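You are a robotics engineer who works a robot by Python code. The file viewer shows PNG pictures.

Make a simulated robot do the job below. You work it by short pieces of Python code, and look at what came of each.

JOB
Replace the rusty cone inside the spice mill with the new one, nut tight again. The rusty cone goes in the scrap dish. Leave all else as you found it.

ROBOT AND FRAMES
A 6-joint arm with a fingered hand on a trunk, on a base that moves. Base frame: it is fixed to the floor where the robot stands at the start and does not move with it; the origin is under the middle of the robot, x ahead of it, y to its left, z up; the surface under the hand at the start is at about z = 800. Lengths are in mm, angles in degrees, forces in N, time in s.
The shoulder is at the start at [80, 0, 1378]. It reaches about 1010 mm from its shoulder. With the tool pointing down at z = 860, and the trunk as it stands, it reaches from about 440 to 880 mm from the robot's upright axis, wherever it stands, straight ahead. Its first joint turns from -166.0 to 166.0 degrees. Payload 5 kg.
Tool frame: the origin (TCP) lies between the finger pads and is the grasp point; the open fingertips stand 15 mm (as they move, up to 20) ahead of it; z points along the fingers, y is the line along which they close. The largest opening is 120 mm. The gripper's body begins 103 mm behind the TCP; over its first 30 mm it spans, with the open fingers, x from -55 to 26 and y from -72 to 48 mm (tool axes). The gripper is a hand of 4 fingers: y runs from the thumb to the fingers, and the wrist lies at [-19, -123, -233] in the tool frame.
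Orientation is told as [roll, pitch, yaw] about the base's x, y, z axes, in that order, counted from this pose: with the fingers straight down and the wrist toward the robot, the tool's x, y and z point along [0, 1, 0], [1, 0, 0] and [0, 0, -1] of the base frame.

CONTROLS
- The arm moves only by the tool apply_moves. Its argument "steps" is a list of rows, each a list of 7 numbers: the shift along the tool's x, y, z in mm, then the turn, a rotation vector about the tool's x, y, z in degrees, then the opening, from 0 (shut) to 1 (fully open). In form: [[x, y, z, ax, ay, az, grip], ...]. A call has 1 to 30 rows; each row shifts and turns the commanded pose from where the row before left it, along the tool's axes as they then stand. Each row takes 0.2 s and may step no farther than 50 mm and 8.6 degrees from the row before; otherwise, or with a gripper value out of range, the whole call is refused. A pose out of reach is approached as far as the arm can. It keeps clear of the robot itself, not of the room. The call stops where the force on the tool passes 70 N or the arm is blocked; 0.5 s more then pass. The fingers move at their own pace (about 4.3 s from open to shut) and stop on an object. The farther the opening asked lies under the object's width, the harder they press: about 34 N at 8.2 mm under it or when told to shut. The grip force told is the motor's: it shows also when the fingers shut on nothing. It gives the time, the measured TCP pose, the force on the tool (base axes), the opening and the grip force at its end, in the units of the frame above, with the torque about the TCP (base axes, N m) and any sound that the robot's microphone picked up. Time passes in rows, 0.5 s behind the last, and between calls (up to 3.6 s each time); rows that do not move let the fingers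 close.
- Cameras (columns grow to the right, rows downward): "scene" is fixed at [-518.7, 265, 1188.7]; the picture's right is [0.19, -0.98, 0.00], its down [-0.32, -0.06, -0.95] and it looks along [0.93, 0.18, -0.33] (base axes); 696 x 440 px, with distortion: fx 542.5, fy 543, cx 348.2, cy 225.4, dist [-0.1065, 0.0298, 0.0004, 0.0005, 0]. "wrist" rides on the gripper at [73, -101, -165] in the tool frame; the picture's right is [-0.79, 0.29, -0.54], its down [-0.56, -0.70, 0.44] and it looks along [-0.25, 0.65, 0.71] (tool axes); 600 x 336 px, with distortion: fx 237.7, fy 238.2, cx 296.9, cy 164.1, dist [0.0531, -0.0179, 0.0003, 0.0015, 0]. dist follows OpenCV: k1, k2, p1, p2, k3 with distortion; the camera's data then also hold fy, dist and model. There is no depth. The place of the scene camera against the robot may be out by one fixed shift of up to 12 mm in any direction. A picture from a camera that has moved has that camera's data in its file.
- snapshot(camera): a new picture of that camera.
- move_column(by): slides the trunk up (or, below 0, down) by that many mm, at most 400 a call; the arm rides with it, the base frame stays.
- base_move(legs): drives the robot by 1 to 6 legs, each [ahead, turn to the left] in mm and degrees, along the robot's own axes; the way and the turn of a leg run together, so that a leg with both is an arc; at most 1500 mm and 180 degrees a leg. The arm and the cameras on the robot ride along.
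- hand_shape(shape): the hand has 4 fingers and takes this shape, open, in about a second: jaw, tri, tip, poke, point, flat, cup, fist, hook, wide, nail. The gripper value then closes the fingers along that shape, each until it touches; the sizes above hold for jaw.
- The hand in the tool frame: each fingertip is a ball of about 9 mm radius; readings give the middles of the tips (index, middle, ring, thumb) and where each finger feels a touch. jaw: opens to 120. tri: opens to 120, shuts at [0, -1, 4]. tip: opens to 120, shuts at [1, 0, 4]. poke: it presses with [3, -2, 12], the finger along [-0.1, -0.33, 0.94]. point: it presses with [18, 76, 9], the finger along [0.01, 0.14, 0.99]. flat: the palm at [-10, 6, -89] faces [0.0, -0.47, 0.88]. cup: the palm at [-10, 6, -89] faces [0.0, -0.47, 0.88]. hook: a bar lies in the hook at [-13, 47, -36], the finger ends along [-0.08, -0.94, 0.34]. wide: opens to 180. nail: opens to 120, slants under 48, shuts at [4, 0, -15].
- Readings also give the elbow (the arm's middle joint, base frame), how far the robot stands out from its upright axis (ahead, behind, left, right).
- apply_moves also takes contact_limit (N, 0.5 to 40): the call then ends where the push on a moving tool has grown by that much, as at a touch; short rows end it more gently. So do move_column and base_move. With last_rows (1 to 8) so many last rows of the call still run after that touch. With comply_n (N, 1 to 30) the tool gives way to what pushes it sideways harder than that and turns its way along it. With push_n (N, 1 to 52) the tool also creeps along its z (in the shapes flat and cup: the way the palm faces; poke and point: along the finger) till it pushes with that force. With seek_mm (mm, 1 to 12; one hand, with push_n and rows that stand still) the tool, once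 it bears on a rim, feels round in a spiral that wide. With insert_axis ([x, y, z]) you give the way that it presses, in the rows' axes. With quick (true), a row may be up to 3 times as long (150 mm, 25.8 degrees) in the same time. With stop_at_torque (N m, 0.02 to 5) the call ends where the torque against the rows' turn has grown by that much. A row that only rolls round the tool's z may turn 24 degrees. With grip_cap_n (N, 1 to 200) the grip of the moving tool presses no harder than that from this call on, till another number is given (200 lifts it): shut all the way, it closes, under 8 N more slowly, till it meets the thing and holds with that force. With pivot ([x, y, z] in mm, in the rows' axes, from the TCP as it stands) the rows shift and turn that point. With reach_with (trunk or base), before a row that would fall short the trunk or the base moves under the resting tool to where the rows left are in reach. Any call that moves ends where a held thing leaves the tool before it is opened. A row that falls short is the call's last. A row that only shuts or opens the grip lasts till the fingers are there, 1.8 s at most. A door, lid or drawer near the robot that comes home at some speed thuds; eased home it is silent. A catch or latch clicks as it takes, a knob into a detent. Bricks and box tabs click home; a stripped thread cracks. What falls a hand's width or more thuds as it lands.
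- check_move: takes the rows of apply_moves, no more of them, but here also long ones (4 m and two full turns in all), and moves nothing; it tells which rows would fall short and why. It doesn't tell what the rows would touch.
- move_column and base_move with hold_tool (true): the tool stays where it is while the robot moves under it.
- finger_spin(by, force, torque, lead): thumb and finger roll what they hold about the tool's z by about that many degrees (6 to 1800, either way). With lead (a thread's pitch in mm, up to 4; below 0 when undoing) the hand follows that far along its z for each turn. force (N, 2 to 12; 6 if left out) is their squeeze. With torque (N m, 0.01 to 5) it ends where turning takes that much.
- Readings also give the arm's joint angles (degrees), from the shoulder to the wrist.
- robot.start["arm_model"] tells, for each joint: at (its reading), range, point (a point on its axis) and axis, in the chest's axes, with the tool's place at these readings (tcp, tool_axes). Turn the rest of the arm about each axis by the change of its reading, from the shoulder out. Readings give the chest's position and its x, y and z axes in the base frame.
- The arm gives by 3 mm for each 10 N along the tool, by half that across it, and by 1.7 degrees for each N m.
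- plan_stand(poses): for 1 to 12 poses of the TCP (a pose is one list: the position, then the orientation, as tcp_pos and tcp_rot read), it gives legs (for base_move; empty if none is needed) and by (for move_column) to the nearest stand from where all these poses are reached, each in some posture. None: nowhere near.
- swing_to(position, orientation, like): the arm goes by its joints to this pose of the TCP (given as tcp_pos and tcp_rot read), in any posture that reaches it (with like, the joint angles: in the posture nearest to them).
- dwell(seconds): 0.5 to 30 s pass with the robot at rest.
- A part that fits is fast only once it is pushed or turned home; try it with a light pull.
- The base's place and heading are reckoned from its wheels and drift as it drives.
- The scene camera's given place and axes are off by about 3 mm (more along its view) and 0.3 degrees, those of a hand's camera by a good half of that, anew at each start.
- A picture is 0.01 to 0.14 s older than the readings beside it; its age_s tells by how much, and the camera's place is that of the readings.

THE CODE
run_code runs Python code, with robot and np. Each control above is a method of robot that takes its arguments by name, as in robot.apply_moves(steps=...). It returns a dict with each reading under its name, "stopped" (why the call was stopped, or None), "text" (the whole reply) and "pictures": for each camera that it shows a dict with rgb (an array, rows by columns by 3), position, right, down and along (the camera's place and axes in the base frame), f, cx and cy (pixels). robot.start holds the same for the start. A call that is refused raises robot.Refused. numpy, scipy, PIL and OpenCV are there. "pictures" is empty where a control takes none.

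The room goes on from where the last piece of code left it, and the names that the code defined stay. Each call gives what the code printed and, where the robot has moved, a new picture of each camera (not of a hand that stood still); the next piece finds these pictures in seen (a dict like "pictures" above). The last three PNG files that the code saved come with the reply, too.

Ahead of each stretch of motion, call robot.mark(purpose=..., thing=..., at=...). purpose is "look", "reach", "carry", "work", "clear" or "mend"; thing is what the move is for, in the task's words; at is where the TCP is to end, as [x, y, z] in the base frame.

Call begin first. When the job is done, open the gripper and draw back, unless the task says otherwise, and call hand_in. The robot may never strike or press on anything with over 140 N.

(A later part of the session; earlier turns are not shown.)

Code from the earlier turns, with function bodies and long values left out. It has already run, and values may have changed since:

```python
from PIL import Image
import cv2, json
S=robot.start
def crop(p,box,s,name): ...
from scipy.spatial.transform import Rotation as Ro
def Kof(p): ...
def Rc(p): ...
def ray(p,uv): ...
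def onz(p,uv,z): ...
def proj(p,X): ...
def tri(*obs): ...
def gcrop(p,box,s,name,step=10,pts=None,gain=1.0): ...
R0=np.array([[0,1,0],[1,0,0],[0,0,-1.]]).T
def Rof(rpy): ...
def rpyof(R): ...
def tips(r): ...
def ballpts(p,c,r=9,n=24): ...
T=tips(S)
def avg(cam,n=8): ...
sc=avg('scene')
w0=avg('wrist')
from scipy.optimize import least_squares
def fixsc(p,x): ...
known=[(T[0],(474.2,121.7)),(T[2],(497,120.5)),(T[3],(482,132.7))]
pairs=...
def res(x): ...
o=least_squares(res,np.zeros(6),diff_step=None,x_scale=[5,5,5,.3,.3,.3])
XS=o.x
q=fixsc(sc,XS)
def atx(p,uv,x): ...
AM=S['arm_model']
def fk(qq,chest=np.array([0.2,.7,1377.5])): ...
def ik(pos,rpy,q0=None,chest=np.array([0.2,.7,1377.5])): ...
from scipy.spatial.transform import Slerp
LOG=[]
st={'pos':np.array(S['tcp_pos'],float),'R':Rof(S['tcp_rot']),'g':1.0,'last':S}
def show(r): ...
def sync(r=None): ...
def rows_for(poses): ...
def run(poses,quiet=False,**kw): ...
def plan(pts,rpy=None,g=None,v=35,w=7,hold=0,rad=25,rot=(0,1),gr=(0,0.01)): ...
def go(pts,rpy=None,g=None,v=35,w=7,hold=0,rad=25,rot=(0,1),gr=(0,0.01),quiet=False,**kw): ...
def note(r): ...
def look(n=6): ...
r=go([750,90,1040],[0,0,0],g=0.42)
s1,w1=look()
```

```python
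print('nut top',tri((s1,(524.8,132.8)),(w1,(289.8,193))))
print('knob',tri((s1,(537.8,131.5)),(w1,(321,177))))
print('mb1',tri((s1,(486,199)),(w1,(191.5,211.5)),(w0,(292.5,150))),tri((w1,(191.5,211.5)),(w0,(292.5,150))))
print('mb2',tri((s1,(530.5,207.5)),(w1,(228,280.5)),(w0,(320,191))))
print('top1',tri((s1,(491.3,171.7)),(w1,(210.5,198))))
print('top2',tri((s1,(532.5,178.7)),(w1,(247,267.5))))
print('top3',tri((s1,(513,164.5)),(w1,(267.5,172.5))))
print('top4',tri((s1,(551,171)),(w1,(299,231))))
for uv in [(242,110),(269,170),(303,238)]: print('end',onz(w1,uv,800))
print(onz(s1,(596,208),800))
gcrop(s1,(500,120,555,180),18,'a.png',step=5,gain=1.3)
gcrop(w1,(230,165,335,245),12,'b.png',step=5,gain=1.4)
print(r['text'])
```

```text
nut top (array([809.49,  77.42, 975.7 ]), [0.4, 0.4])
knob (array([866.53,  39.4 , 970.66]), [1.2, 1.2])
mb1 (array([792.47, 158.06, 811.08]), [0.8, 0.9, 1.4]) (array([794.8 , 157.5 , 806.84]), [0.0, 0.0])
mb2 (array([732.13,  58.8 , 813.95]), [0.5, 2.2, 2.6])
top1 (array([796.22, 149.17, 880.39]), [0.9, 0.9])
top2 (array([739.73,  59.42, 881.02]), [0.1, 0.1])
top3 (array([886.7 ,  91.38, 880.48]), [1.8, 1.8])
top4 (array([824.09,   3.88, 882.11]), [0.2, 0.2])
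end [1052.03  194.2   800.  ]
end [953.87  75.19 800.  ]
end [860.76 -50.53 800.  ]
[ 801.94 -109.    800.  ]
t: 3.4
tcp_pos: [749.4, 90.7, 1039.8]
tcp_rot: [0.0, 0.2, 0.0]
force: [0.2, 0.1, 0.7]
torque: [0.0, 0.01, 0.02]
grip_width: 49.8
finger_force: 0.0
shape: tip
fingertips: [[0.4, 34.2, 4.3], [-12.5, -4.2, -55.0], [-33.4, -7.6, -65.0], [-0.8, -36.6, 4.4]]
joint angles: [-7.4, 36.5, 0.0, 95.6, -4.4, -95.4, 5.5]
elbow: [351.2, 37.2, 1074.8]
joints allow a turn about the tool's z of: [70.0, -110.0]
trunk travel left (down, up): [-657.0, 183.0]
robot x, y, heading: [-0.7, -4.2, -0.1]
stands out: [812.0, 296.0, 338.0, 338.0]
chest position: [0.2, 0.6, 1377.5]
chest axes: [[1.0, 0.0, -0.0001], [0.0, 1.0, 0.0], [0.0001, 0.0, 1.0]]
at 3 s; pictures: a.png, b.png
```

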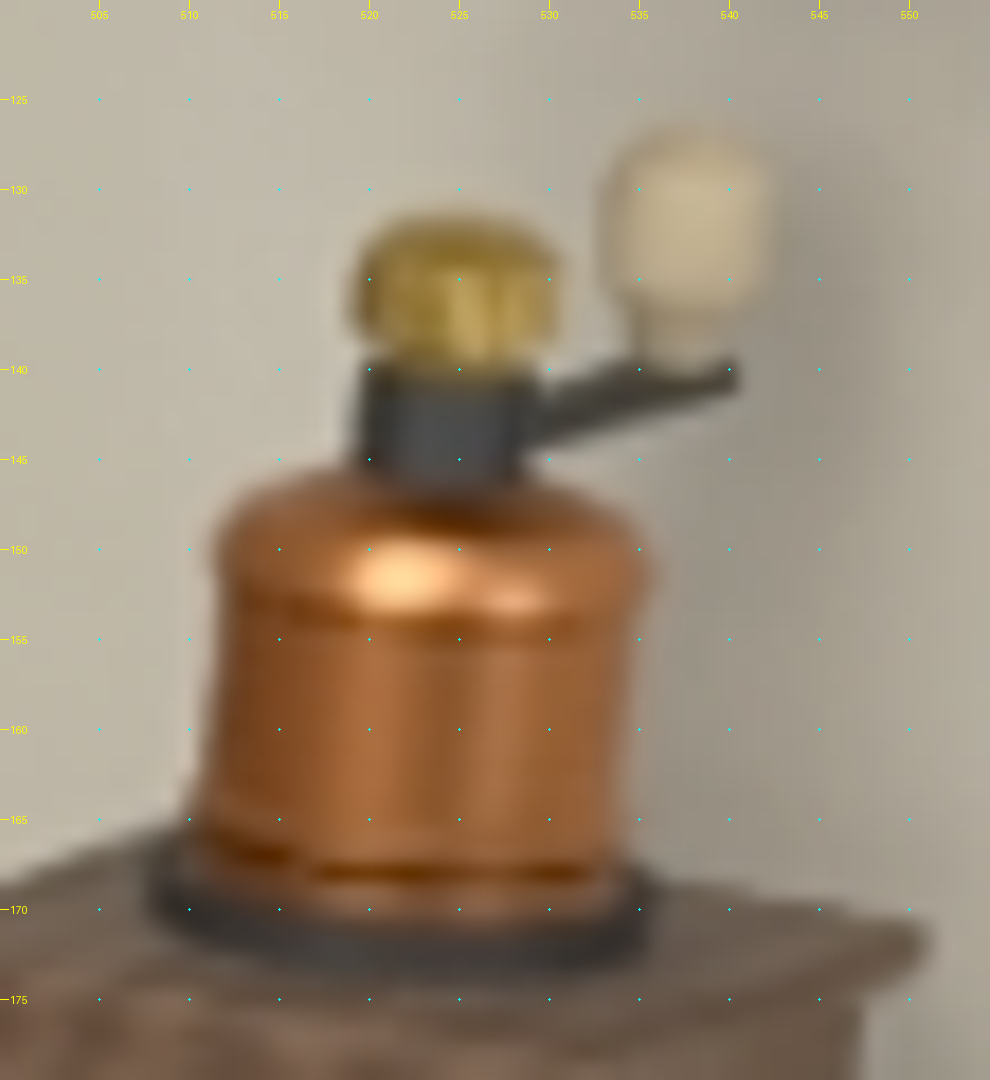

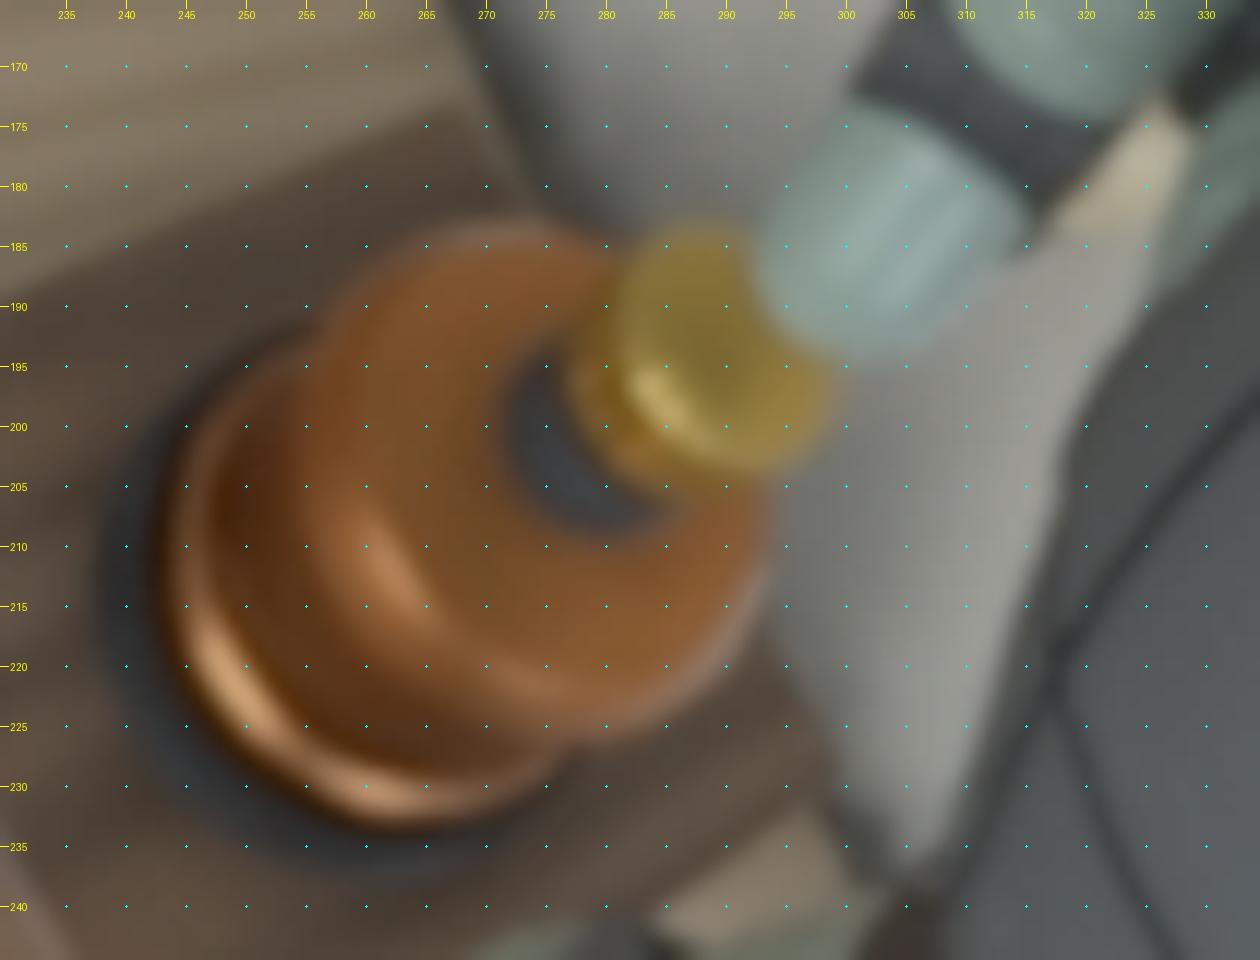

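```python
print('corner',tri((s1,(402,120)),(w1,(205,3))), onz(w0,(281,20),830))
r=go([[800,79,1030],[810,77,1000]],[0,0,0],g=0.40,v=30)
s2,w2=look()
def circ(c,r,z,n=40):
    t=np.linspace(0,2*np.pi,n,endpoint=False);return np.c_[c[0]+r*np.cos(t),c[1]+r*np.sin(t),np.full(n,z)]
C=np.array([810,77.])
def millpts(C): return np.vstack([circ(C,13.5,974),circ(C,13.5,959),circ(C,12,942),circ(C,29,935,60),circ(C,34,881,60)])
gcrop(s2,(495,105,560,180),14,'a.png',step=5,gain=1.3,pts=np.vstack([proj(s2,millpts(C))]+[ballpts(s2,t) for t in tips(r)]))
gcrop(w2,(210,170,330,280),9,'b.png',step=5,gain=1.4,pts=np.vstack([proj(w2,millpts(C))]+[ballpts(w2,t) for t in tips(r)]))
```

```text
corner (array([1091.6 ,  372.83,  941.49]), [30.0, 30.0]) [1201.84  372.63  830.  ]
{'stopped': None, 't': 4.8, 'tcp_pos': [810.4, 77.9, 998.8], 'tcp_rot': [0.0, 0.1, 0.0], 'force': [0.1, -0.6, -0.1], 'torque': [0.0, -0.02, 0.01], 'grip_width': 49.6, 'finger_force': 0.0, 'fingertips': [[0.4, 32.5, 4.6], [-12.5, -4.2, -55.0], [-33.4, -7.6, -65.0], [-0.4, -35.6, 4.5]]}
   {"joints allow a turn about the tool's z of": [80.0, -80.0]}
   cmd [ 810.   77. 1000.] [0. 0. 0.]
at 5 s; pictures: scene, wrist, a.png, b.png
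```

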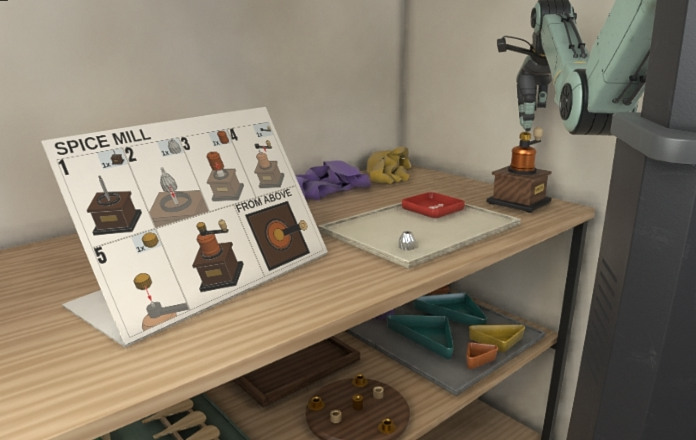

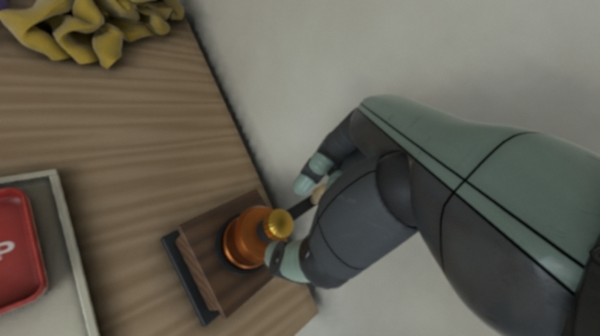

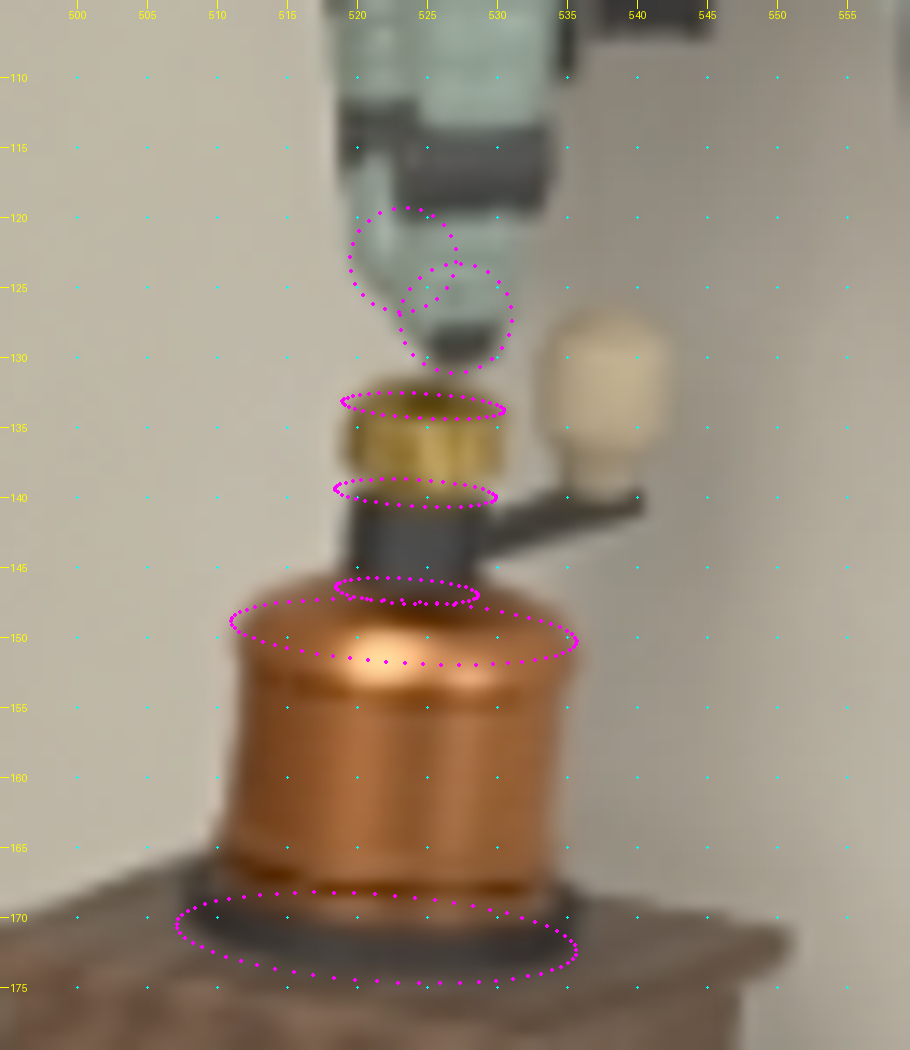

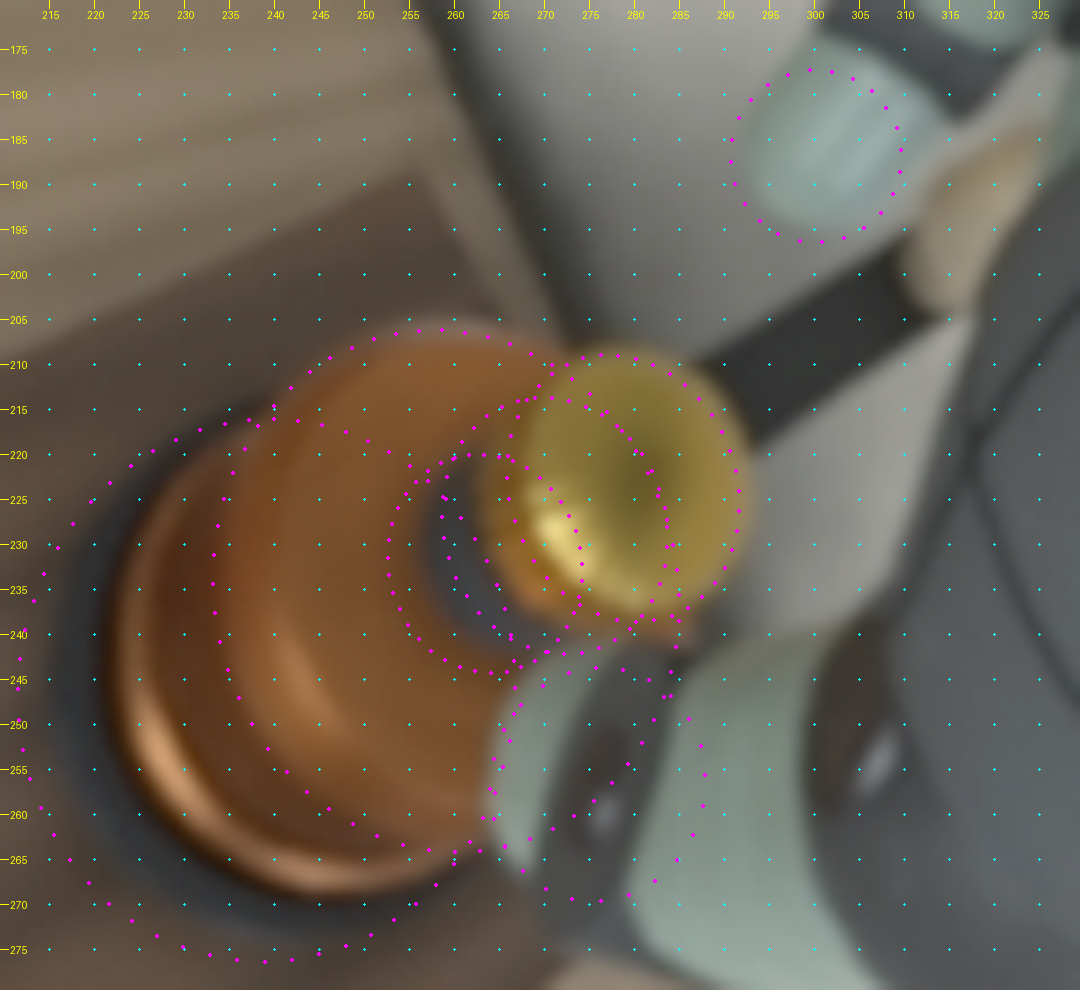

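```python
w0['r']=S
for w in (w0,w1,w2,dict(seen['wrist'],r=r),dict(r['pictures']['wrist'],r=r) if r['pictures'] else w2):
    rr=w['r'];R=Rof(rr['tcp_rot']);print(w['position'],R.T@(w['position']-rr['tcp_pos']),(Rc(w)@R).ravel()*100)
for rr in [S]+LOG:
    p,R,_=fk(rr['joint angles'],np.array(rr['chest position']));print(p,rr['tcp_pos'],rpyof(R),rr['tcp_rot'])
print(tri((s2,(524.8,132.8)),(w1,(289.8,193)),(w2,(280.3,222.7))),tri((s2,(524.8,132.8)),(w2,(280.3,222.7))))
```

```text
[ 410.   271.2 1197.2] [  73.02 -100.83 -163.  ] [-78.9   29.04 -54.13 -56.11 -69.94  44.27 -25.01  65.3   71.48]
[ 648.1  163.7 1203. ] [  73.   -101.87 -162.85] [-78.84  28.88 -54.32 -56.11 -69.96  44.24 -25.22  65.36  71.35]
[ 710.1  149.5 1163.1] [  71.6  -100.59 -164.12] [-78.96  28.78 -54.2  -55.96 -70.02  44.35 -25.19  65.34  71.39]
[ 710.1  149.5 1163.1] [  71.6  -100.59 -164.12] [-78.96  28.78 -54.2  -55.96 -70.02  44.35 -25.19  65.34  71.39]
[ 710.1  149.5 1163.1] [  71.6  -100.59 -164.12] [-78.96  28.78 -54.2  -55.96 -70.02  44.35 -25.19  65.34  71.39]
[ 511.51  198.98 1033.26] [510.7, 198.0, 1034.2] [ 0.02 -0.02  0.05] [0.0, 0.0, -0.1]
[ 511.41  198.98 1033.26] [510.6, 197.9, 1034.3] [ 0.02 -0.02  0.05] [0.0, 0.0, -0.1]
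[ 749.52   91.22 1039.37] [749.4, 90.7, 1039.8] [0.05 0.08 0.04] [0.0, 0.2, 0.0]
[810.41  77.3  999.37] [810.4, 77.9, 998.8] [-0.03  0.15 -0.02] [0.0, 0.1, 0.0]
(array([809.93,  77.18, 975.64]), [0.2, 0.6, 0.4]) (array([810.23,  76.88, 975.72]), [0.1, 0.1])
at 5 s; pictures: none, as the robot has not moved
```

```python
robot.mark(purpose='reach',thing='nut of the spice mill',at=[810.3,76.6,971.5])
r=go([810.3,76.6,971.8],g=0.31,v=15)
s3,w3=look()
robot.mark(purpose='work',thing='undo the nut',at=[810.3,76.6,978])
r=note(robot.finger_spin(by=-45,force=10,lead=-1.5)); print(r['text'])
s4,w4=look()
def pair(ps,box,s,name,pts=None,**kw):
    ims=[]
    for i,p in enumerate(ps):
        gcrop(p,box,s,'/tmp/t.png',pts=None if pts is None else pts[i],**kw);ims.append(Image.open('/tmp/t.png').copy())
    W=Image.new('RGB',(sum(i.width for i in ims),ims[0].height));x=0
    for i in ims: W.paste(i,(x,0));x+=i.width
    W.save(name)
pair([s3,s4],(480,105,560,215),8,'a.png',gain=1.3)
pair([w3,w4],(240,170,330,280),8,'b.png',gain=1.4)
```

```text
{'stopped': None, 't': 5.7, 'tcp_pos': [809.6, 76.1, 972.4], 'tcp_rot': [0.1, 0.0, -0.1], 'force': [-0.2, 0.5, -0.2], 'torque': [-0.03, -0.01, 0.02], 'grip_width': 40.7, 'finger_force': 0.2, 'fingertips': [[1.0, 26.7, 4.4], [-11.8, -2.9, -57.2], [-33.4, -7.6, -65.0], [0.3, -27.5, 2.8]]}
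   {"joints allow a turn about the tool's z of": [80.0, -80.0]}
   cmd [810.3  76.6 971.8] [0. 0. 0.]
{'stopped': None, 't': 11.5, 'tcp_pos': [810.3, 76.8, 973.2], 'tcp_rot': [0.0, 0.1, 45.1], 'force': [0.0, 0.2, -0.1], 'torque': [0.0, -0.01, 0.03], 'grip_width': 36.8, 'finger_force': 0.1, 'fingertips': [[1.0, 26.7, 4.4], [-10.7, -5.2, -59.4], [-32.9, -8.4, -66.9], [0.2, -28.3, 4.0]]}
   {'mean force': [-0.95, -0.64, 0.07], 'fingers rolled': -45.0, 'strokes': 1}
t: 11.5
tcp_pos: [810.3, 76.8, 973.2]
tcp_rot: [0.0, 0.1, 45.1]
force: [0.0, 0.2, -0.1]
mean force: [-0.95, -0.64, 0.07]
torque: [0.0, -0.01, 0.03]
grip_width: 36.8
finger_force: 0.1
shape: tip
fingertips: [[1.0, 26.7, 4.4], [-10.7, -5.2, -59.4], [-32.9, -8.4, -66.9], [0.2, -28.3, 4.0]]
joint angles: [2.0, 47.0, 0.0, 62.5, 26.2, -83.2, -44.1]
elbow: [403.8, -13.0, 1130.0]
trunk travel left (down, up): [-657.0, 183.0]
robot x, y, heading: [-0.7, -4.2, -0.1]
stands out: [879.0, 296.0, 338.0, 338.0]
chest position: [0.3, 0.6, 1377.5]
chest axes: [[1.0, 0.0, -0.0001], [0.0, 1.0, 0.0], [0.0001, 0.0, 1.0]]
fingers rolled: -45.0
strokes: 1
at 11 s; pictures: scene, wrist, a.png, t.png, b.png
```

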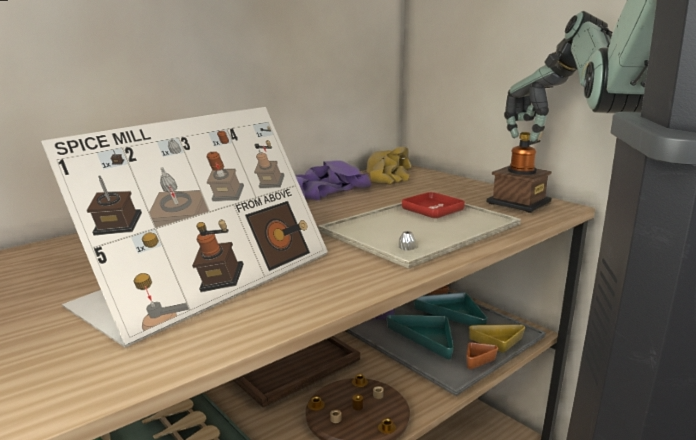

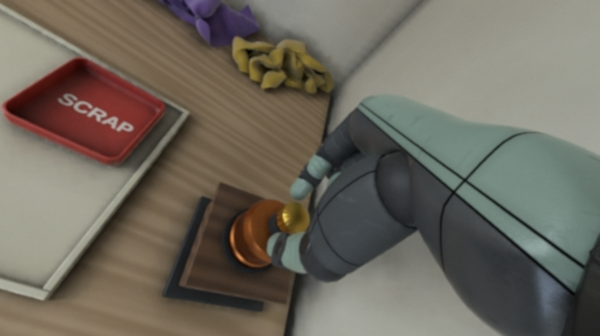

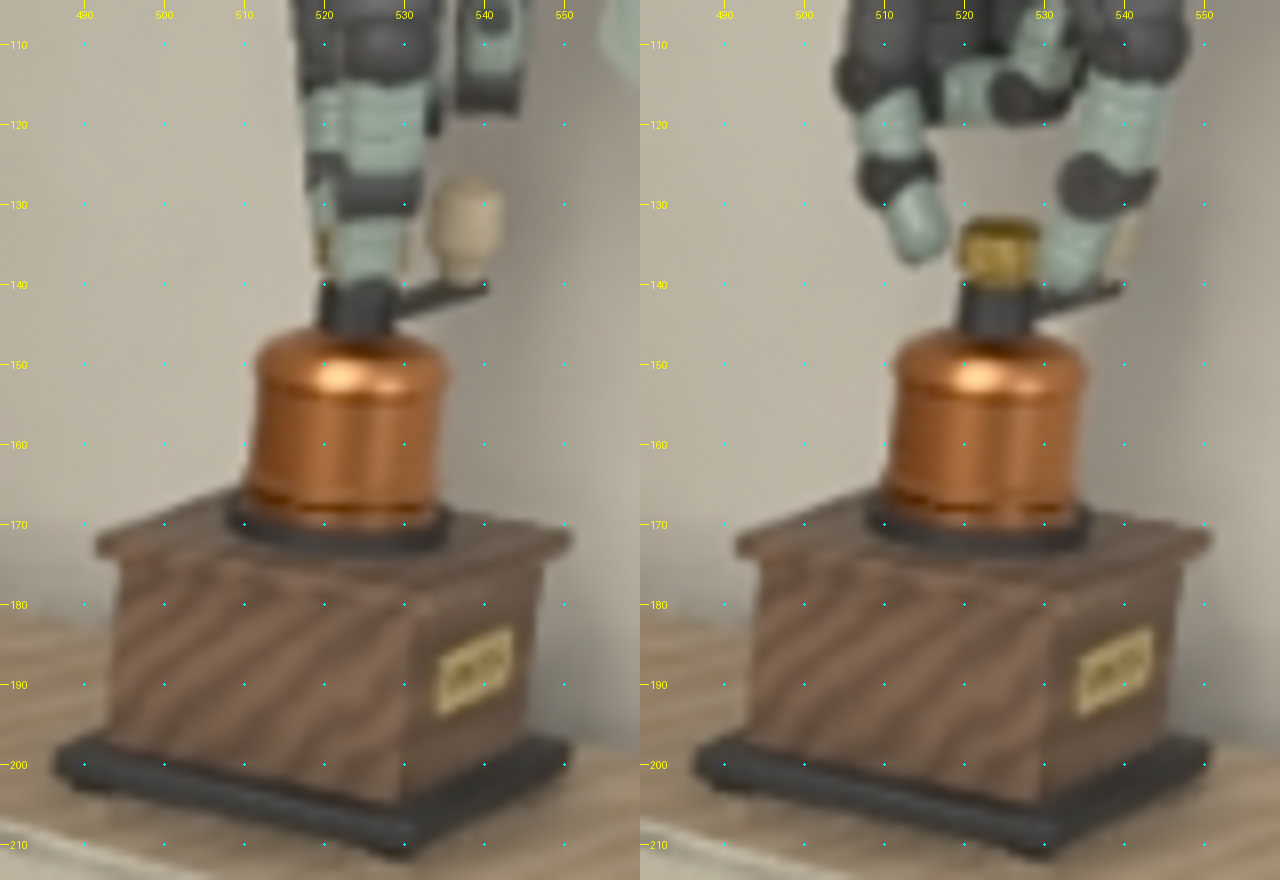

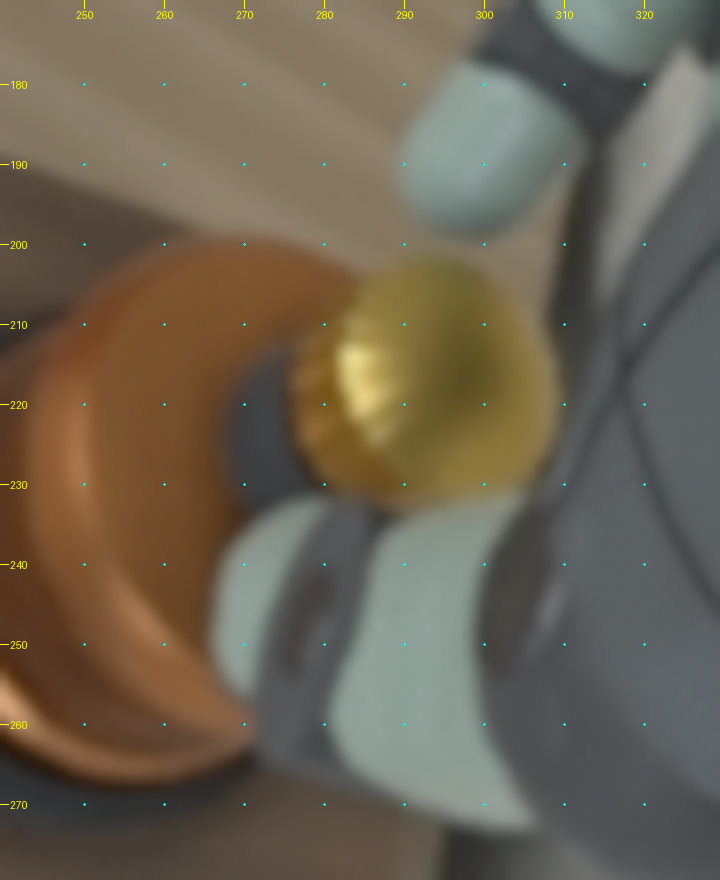

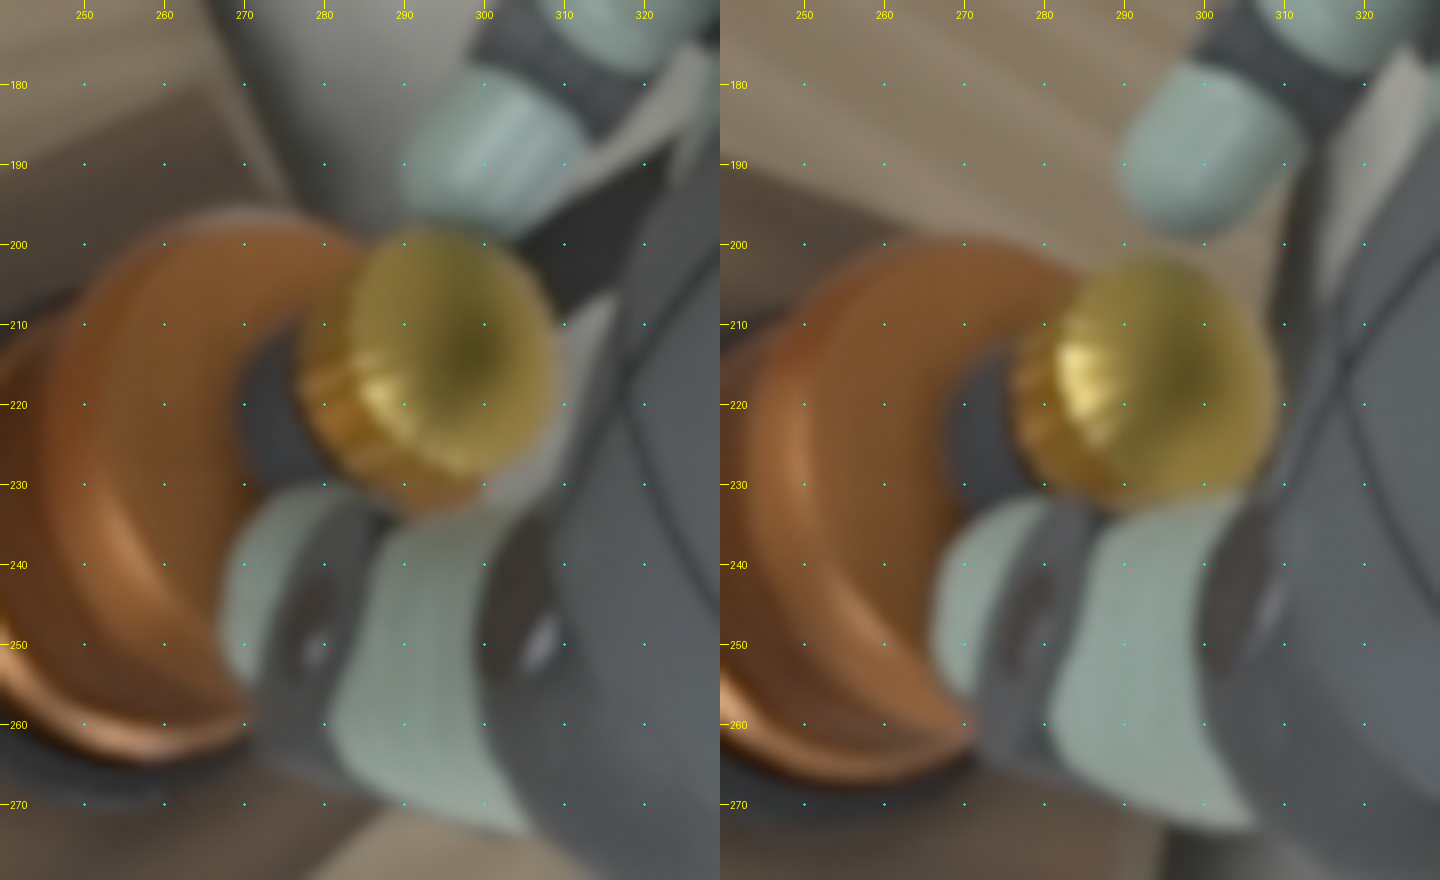

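```python
import io
def pair(ps,box,s,name,pts=None,**kw):
    ims=[]
    for i,p in enumerate(ps):
        b=io.BytesIO();b.name='t.bmp';gcrop(p,box,s,b,pts=None if pts is None else pts[i],**kw);b.seek(0);ims.append(Image.open(b).copy())
    W=Image.new('RGB',(sum(i.width for i in ims),ims[0].height));x=0
    for i in ims: W.paste(i,(x,0));x+=i.width
    W.save(name)
def shift(a,b,box):
    A=a['f32'].mean(2)[box[1]:box[3],box[0]:box[2]].astype(np.float32);B=b['f32'].mean(2)[box[1]:box[3],box[0]:box[2]].astype(np.float32)
    cc,M=cv2.findTransformECC(A,B,np.eye(2,3,dtype=np.float32),cv2.MOTION_TRANSLATION,(3,100,1e-6),None,1);return M[:,2],round(cc,3)
def millshift(a,b): print('mill shift',[shift(a,b,bx) for bx in [(482,165,503,208),(520,195,540,214),(530,180,556,206)]])
millshift(s3,s4);print(shift(s3,s4,(505,146,540,175)))
from scipy.ndimage import map_coordinates
def edgefit(p,c,r,z,angs,rng=3,chan=None,fixr=False,it=2):
    img=p['f32']
    c=np.array(c[:2],float)
    for _ in range(it):
        E=[];Wt=[]
        for a in np.radians(angs):
            rr=np.arange(r-rng,r+rng,.1);X=np.c_[c[0]+rr*np.cos(a),c[1]+rr*np.sin(a),np.full(len(rr),z)];uv=proj(p,X)
            v=np.array([map_coordinates(img[...,k],[uv[:,1],uv[:,0]],order=3) if False else map_coordinates(SP(p)[k],[uv[:,1],uv[:,0]],order=3,prefilter=False) for k in range(3)]).T
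            gd=np.gradient(v,axis=0);gm=np.linalg.norm(gd,axis=1) if chan is None else gd@np.array(chan)
            i=gm.argmax()
            if 0<i<len(rr)-1: E.append(X[i,:2])
        E=np.array(E)
        o=least_squares(lambda x:np.linalg.norm(E-x[:2],axis=1)-(r if fixr else x[2]),np.r_[c,r],loss='soft_l1',f_scale=.3)
        c=o.x[:2];r=r if fixr else o.x[2]
    return c,round(r,2),round(float(np.std(o.fun)),2),len(E)
from scipy.ndimage import spline_filter,gaussian_filter
def SP(p):
    if 'sp' not in p: p['sp']=[spline_filter(gaussian_filter(p['f32'][...,k],.6)) for k in range(3)]
    return p['sp']
for n,w,angs in (('w1',w1,list(range(-150,-60,8))+list(range(10,60,8))),('w2',w2,range(-150,60,8)),('w3',w3,range(-150,60,8)),('w4',w4,range(-85,105,8))):
    R=Rof(w['r']['tcp_rot']);print(n,edgefit(w,C,13.5,974,angs,chan=[-.5,-.5,1]),w['r']['tcp_pos'],R.T@(w['position']-w['r']['tcp_pos']),(Rc(w)@R).ravel()*100)
gcrop(w4,(270,0,450,130),5,'a.png',gain=1.3)
gcrop(w0,(230,0,330,70),8,'b.png',gain=1.3)
```

```text
mill shift [(array([ 0.01, -0.  ], dtype=float32), 1.0), (array([ 0.02, -0.02], dtype=float32), 0.999), (array([-0.05,  0.03], dtype=float32), 0.999)]
(array([-0.22,  0.04], dtype=float32), 0.99)
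w1 (array([810.29,  76.69]), np.float64(13.13), 0.11, 19) [749.4, 90.7, 1039.8] [  73.   -101.87 -162.85] [-78.84  28.88 -54.32 -56.11 -69.96  44.24 -25.22  65.36  71.35]
w2 (array([811.16,  76.23]), np.float64(13.58), 0.62, 27) [810.4, 77.9, 998.8] [  71.6  -100.59 -164.12] [-78.96  28.78 -54.2  -55.96 -70.02  44.35 -25.19  65.34  71.39]
w3 (array([810.45,  75.98]), np.float64(13.02), 0.23, 27) [809.6, 76.1, 972.4] [  73.81 -101.53 -163.47] [-78.84  28.86 -54.33 -56.05 -70.12  44.08 -25.37  65.2   71.46]
w4 (array([809.17,  74.08]), np.float64(12.91), 1.12, 22) [810.3, 76.8, 973.2] [  73.5  -102.05 -162.42] [-78.79  28.94 -54.37 -56.11 -70.07  44.04 -25.36  65.21  71.45]
at 11 s; pictures: a.png, b.png
```

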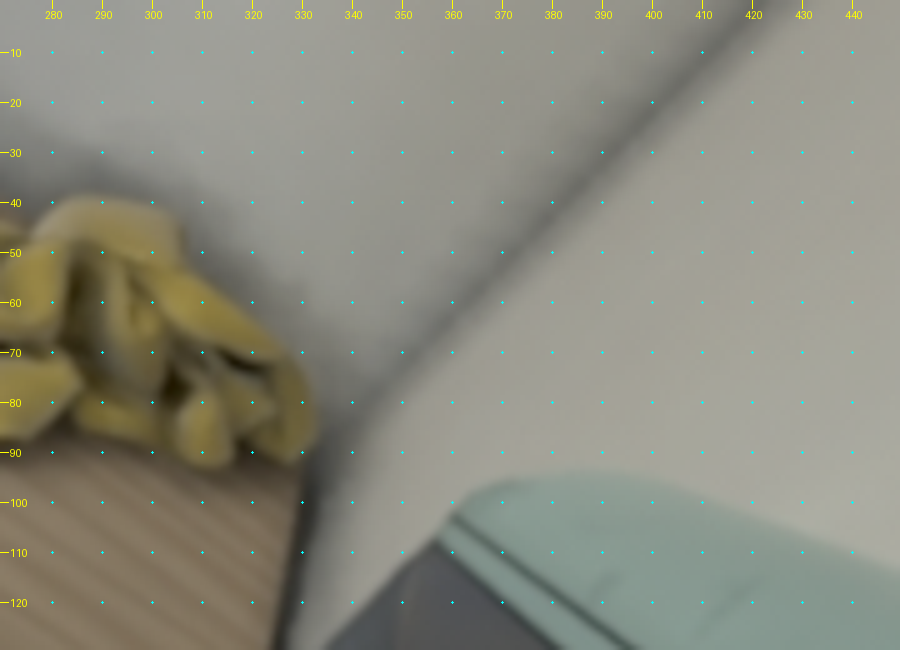

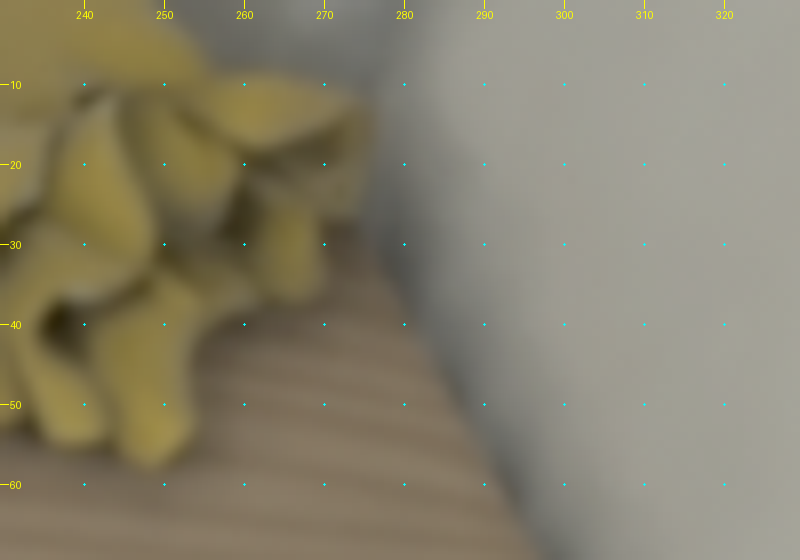

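```python
def vint(a,b):
    (o1,d1),(o2,d2)=ray(*a),ray(*b);t=np.linalg.solve(np.c_[d1[:2],-d2[:2]],(o2-o1)[:2]);return (o1+t[0]*d1)[:2]
for uv in [(380,42),(410,11),(360,62)]:
    cn=vint((w4,uv),(s4,(402,80)));print(cn,(cn-[861,-50.5])@[-.79,.615])
for n,w,angs in (('w1',w1,range(95,215,6)),('w2',w2,range(85,205,6)),('w3',w3,range(85,200,6)),('w4',w4,range(130,245,6))):
    print(n,'ring',edgefit(w,C,32.5,882,angs,chan=[1,0,-.6],fixr=True,rng=4))
pair([w3,w4],(200,170,330,290),6,'b.png',gain=1.4,pts=[proj(w,np.vstack([circ(C,13.1,974),circ(C,32.5,882)])) for w in (w3,w4)])
```

```text
[1241.37  413.94] -14.860223056980566
[1240.41  413.85] -14.16270610031113
[1239.52  413.77] -13.506665627023196
w1 ring (array([810.61,  76.7 ]), 32.5, 0.27, 20)
w2 ring (array([811.71,  76.46]), 32.5, 0.25, 20)
w3 ring (array([810.15,  76.44]), 32.5, 0.23, 20)
w4 ring (array([808.21,  74.08]), 32.5, 0.25, 20)
at 11 s; pictures: b.png
```

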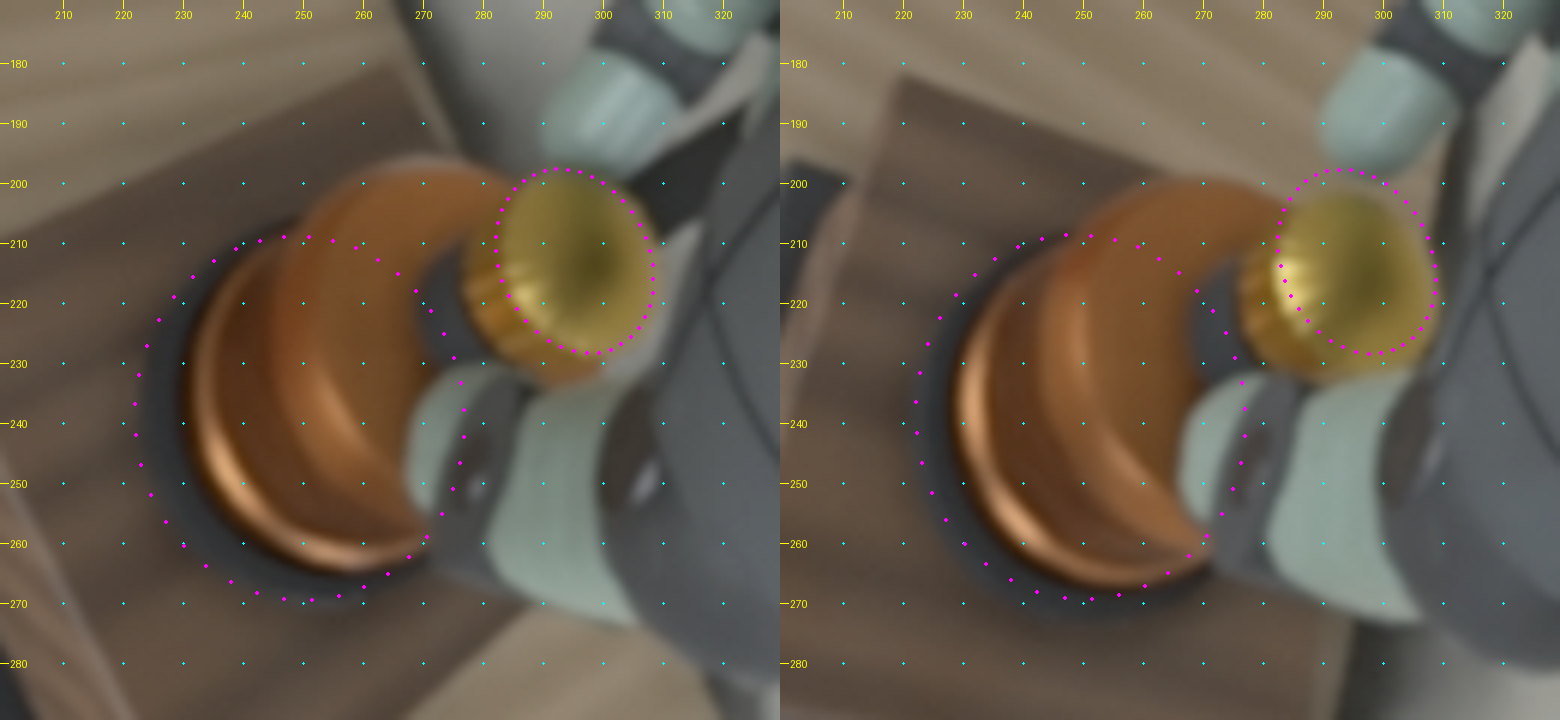

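```python
pair([s2,s3,s4],(505,112,545,150),14,'a.png',step=5,gain=1.3,pts=[np.vstack([ballpts(s,t) for t in tips(s['r'])[[0,3]]]+[proj(s,circ(C,13.1,974))]) for s in (s2,s3,s4)])
for rr in LOG:
    p,R,_=fk(rr['joint angles'],np.array(rr['chest position']));print(p,rr['tcp_pos'],rpyof(R),rr['tcp_rot'],rr['joint angles'])
pair([w3,w4],(255,175,325,280),9,'b.png',gain=1.4,pts=[np.vstack([ballpts(w,t) for t in tips(w['r'])[[0,3]]]) for w in (w3,w4)])
```

```text
[ 511.41  198.98 1033.26] [510.6, 197.9, 1034.3] [ 0.02 -0.02  0.05] [0.0, 0.0, -0.1] [-30.1, 15.6, 0.0, 133.1, -19.3, -114.3, 16.6]
[ 749.52   91.22 1039.37] [749.4, 90.7, 1039.8] [0.05 0.08 0.04] [0.0, 0.2, 0.0] [-7.4, 36.5, 0.0, 95.6, -4.4, -95.4, 5.5]
[810.41  77.3  999.37] [810.4, 77.9, 998.8] [-0.03  0.15 -0.02] [0.0, 0.1, 0.0] [-5.4, 41.1, 0.0, 78.9, -3.3, -83.3, 4.7]
[809.59  77.29 972.08] [809.6, 76.1, 972.4] [ 0.    0.05 -0.  ] [0.1, 0.0, -0.1] [-5.4, 39.4, 0.0, 77.2, -3.3, -79.8, 4.9]
[810.09  77.7  971.92] [810.3, 76.8, 973.2] [-0.08  0.15 45.09] [0.0, 0.1, 45.1] [2.0, 47.0, 0.0, 62.5, 26.2, -83.2, -44.1]
at 11 s; pictures: a.png, b.png
```

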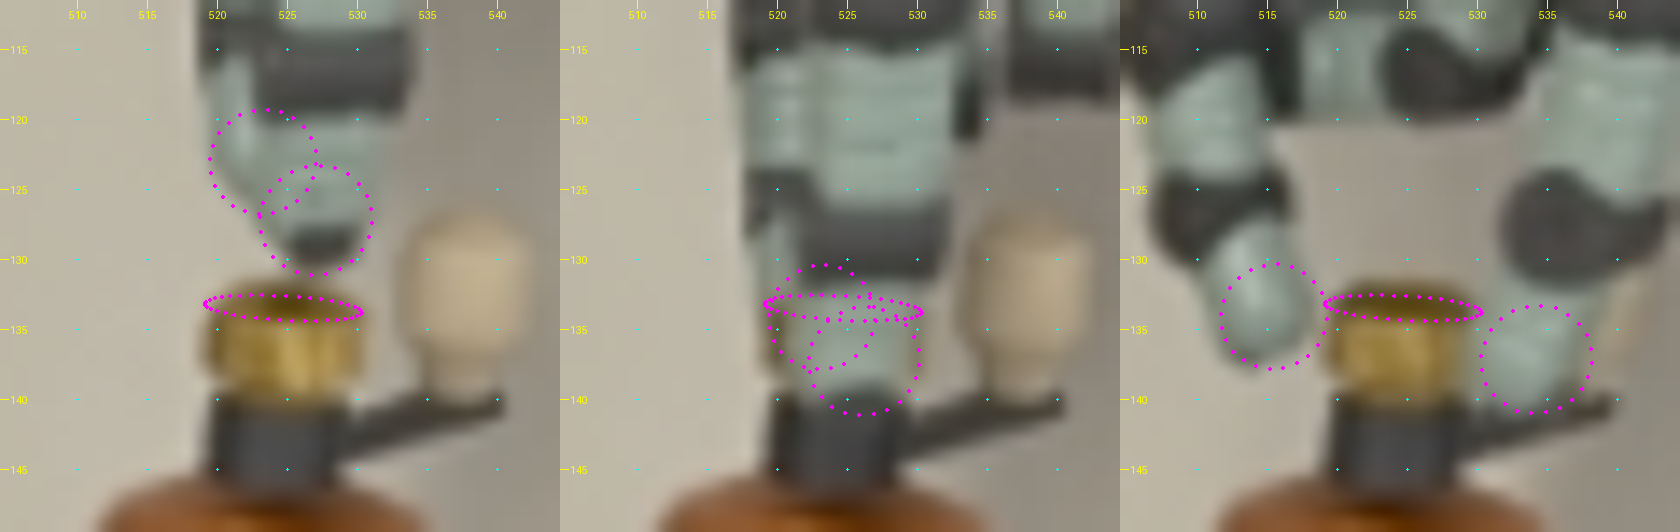

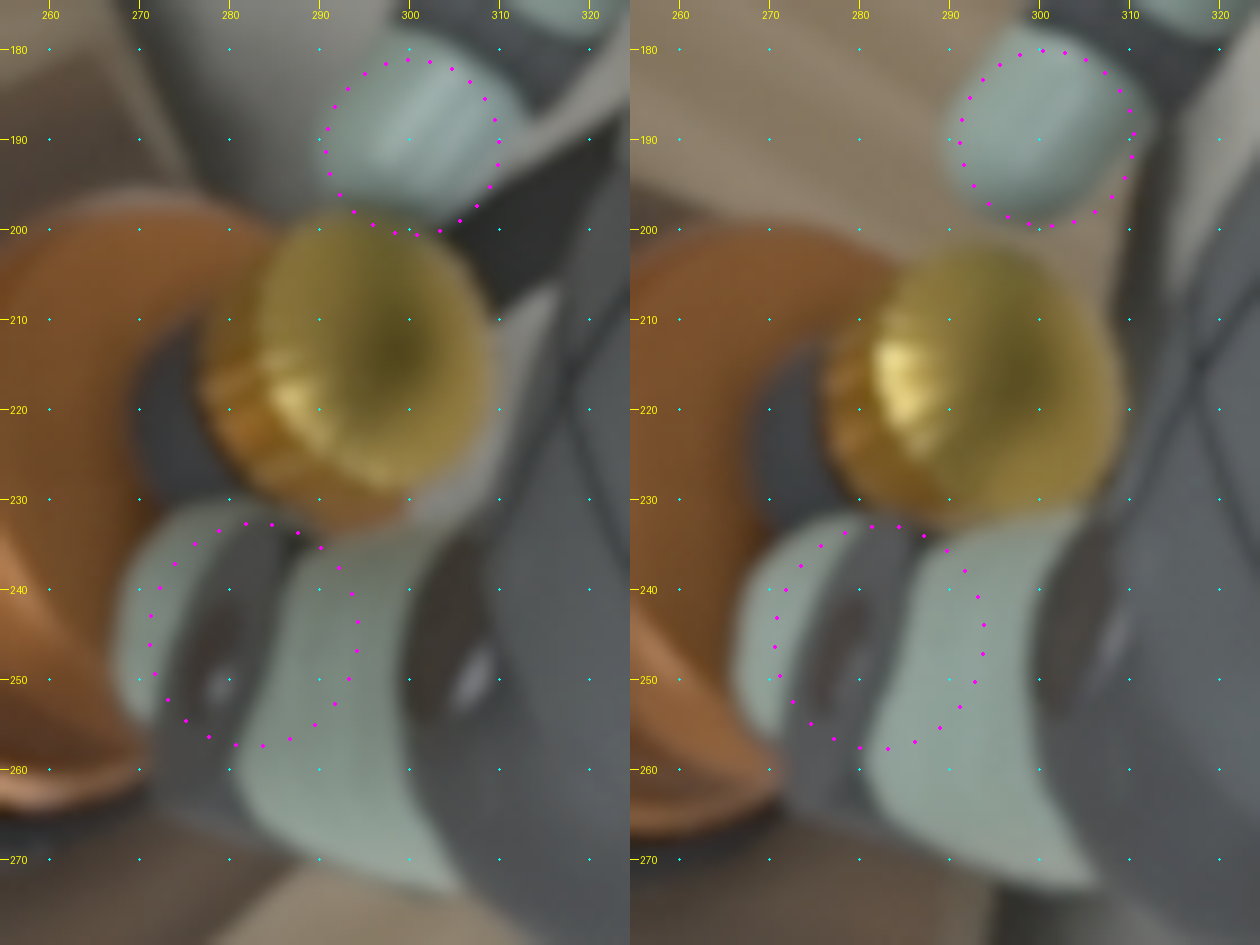

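```python
def brief(r,tag=''): print(tag,r['t'],r['stopped'],r['tcp_pos'],r['tcp_rot'],'F',r.get('mean force',r['force']),'T',r['torque'],'w',r['grip_width'],r['finger_force'],{k:r[k] for k in r if k not in S and k not in('mean force',"joints allow a turn about the tool's z of")})
st['pos']=np.array([810.3,76.6,972.6]);st['R']=Rof([0,0,45]);st['g']=.31
robot.mark(purpose='work',thing='undo the nut',at=[810.3,76.6,978])
r=go([810.3,76.6,972.0],[0,0,-60],w=16,quiet=True);brief(r,'back')
s5,w5=look()
print('ring',edgefit(w5,C,32.5,882,range(25,140,6),chan=[1,0,-.6],fixr=True,rng=4))
pair([w4,w5],(200,170,330,290),6,'b.png',gain=1.4,pts=[proj(w,np.vstack([circ(C,13.1,974),circ(C,32.5,882)])) for w in (w4,w5)])
pair([s4,s5],(505,112,545,150),14,'a.png',step=5,gain=1.3,pts=[np.vstack([ballpts(s,t) for t in tips(s['r'])[[0,3]]]+[proj(s,circ(C,13.1,974))]) for s in (s4,s5)])
```

```text
back 13.7 None [811.7, 77.4, 972.7] [0.4, 0.0, -59.8] F [-0.4, -0.1, -0.5] T [0.0, 0.0, 0.07] w 34.8 0.1 {}
ring (array([812.61,  76.99]), 32.5, 0.34, 20)
at 14 s; pictures: scene, wrist, b.png, a.png
```

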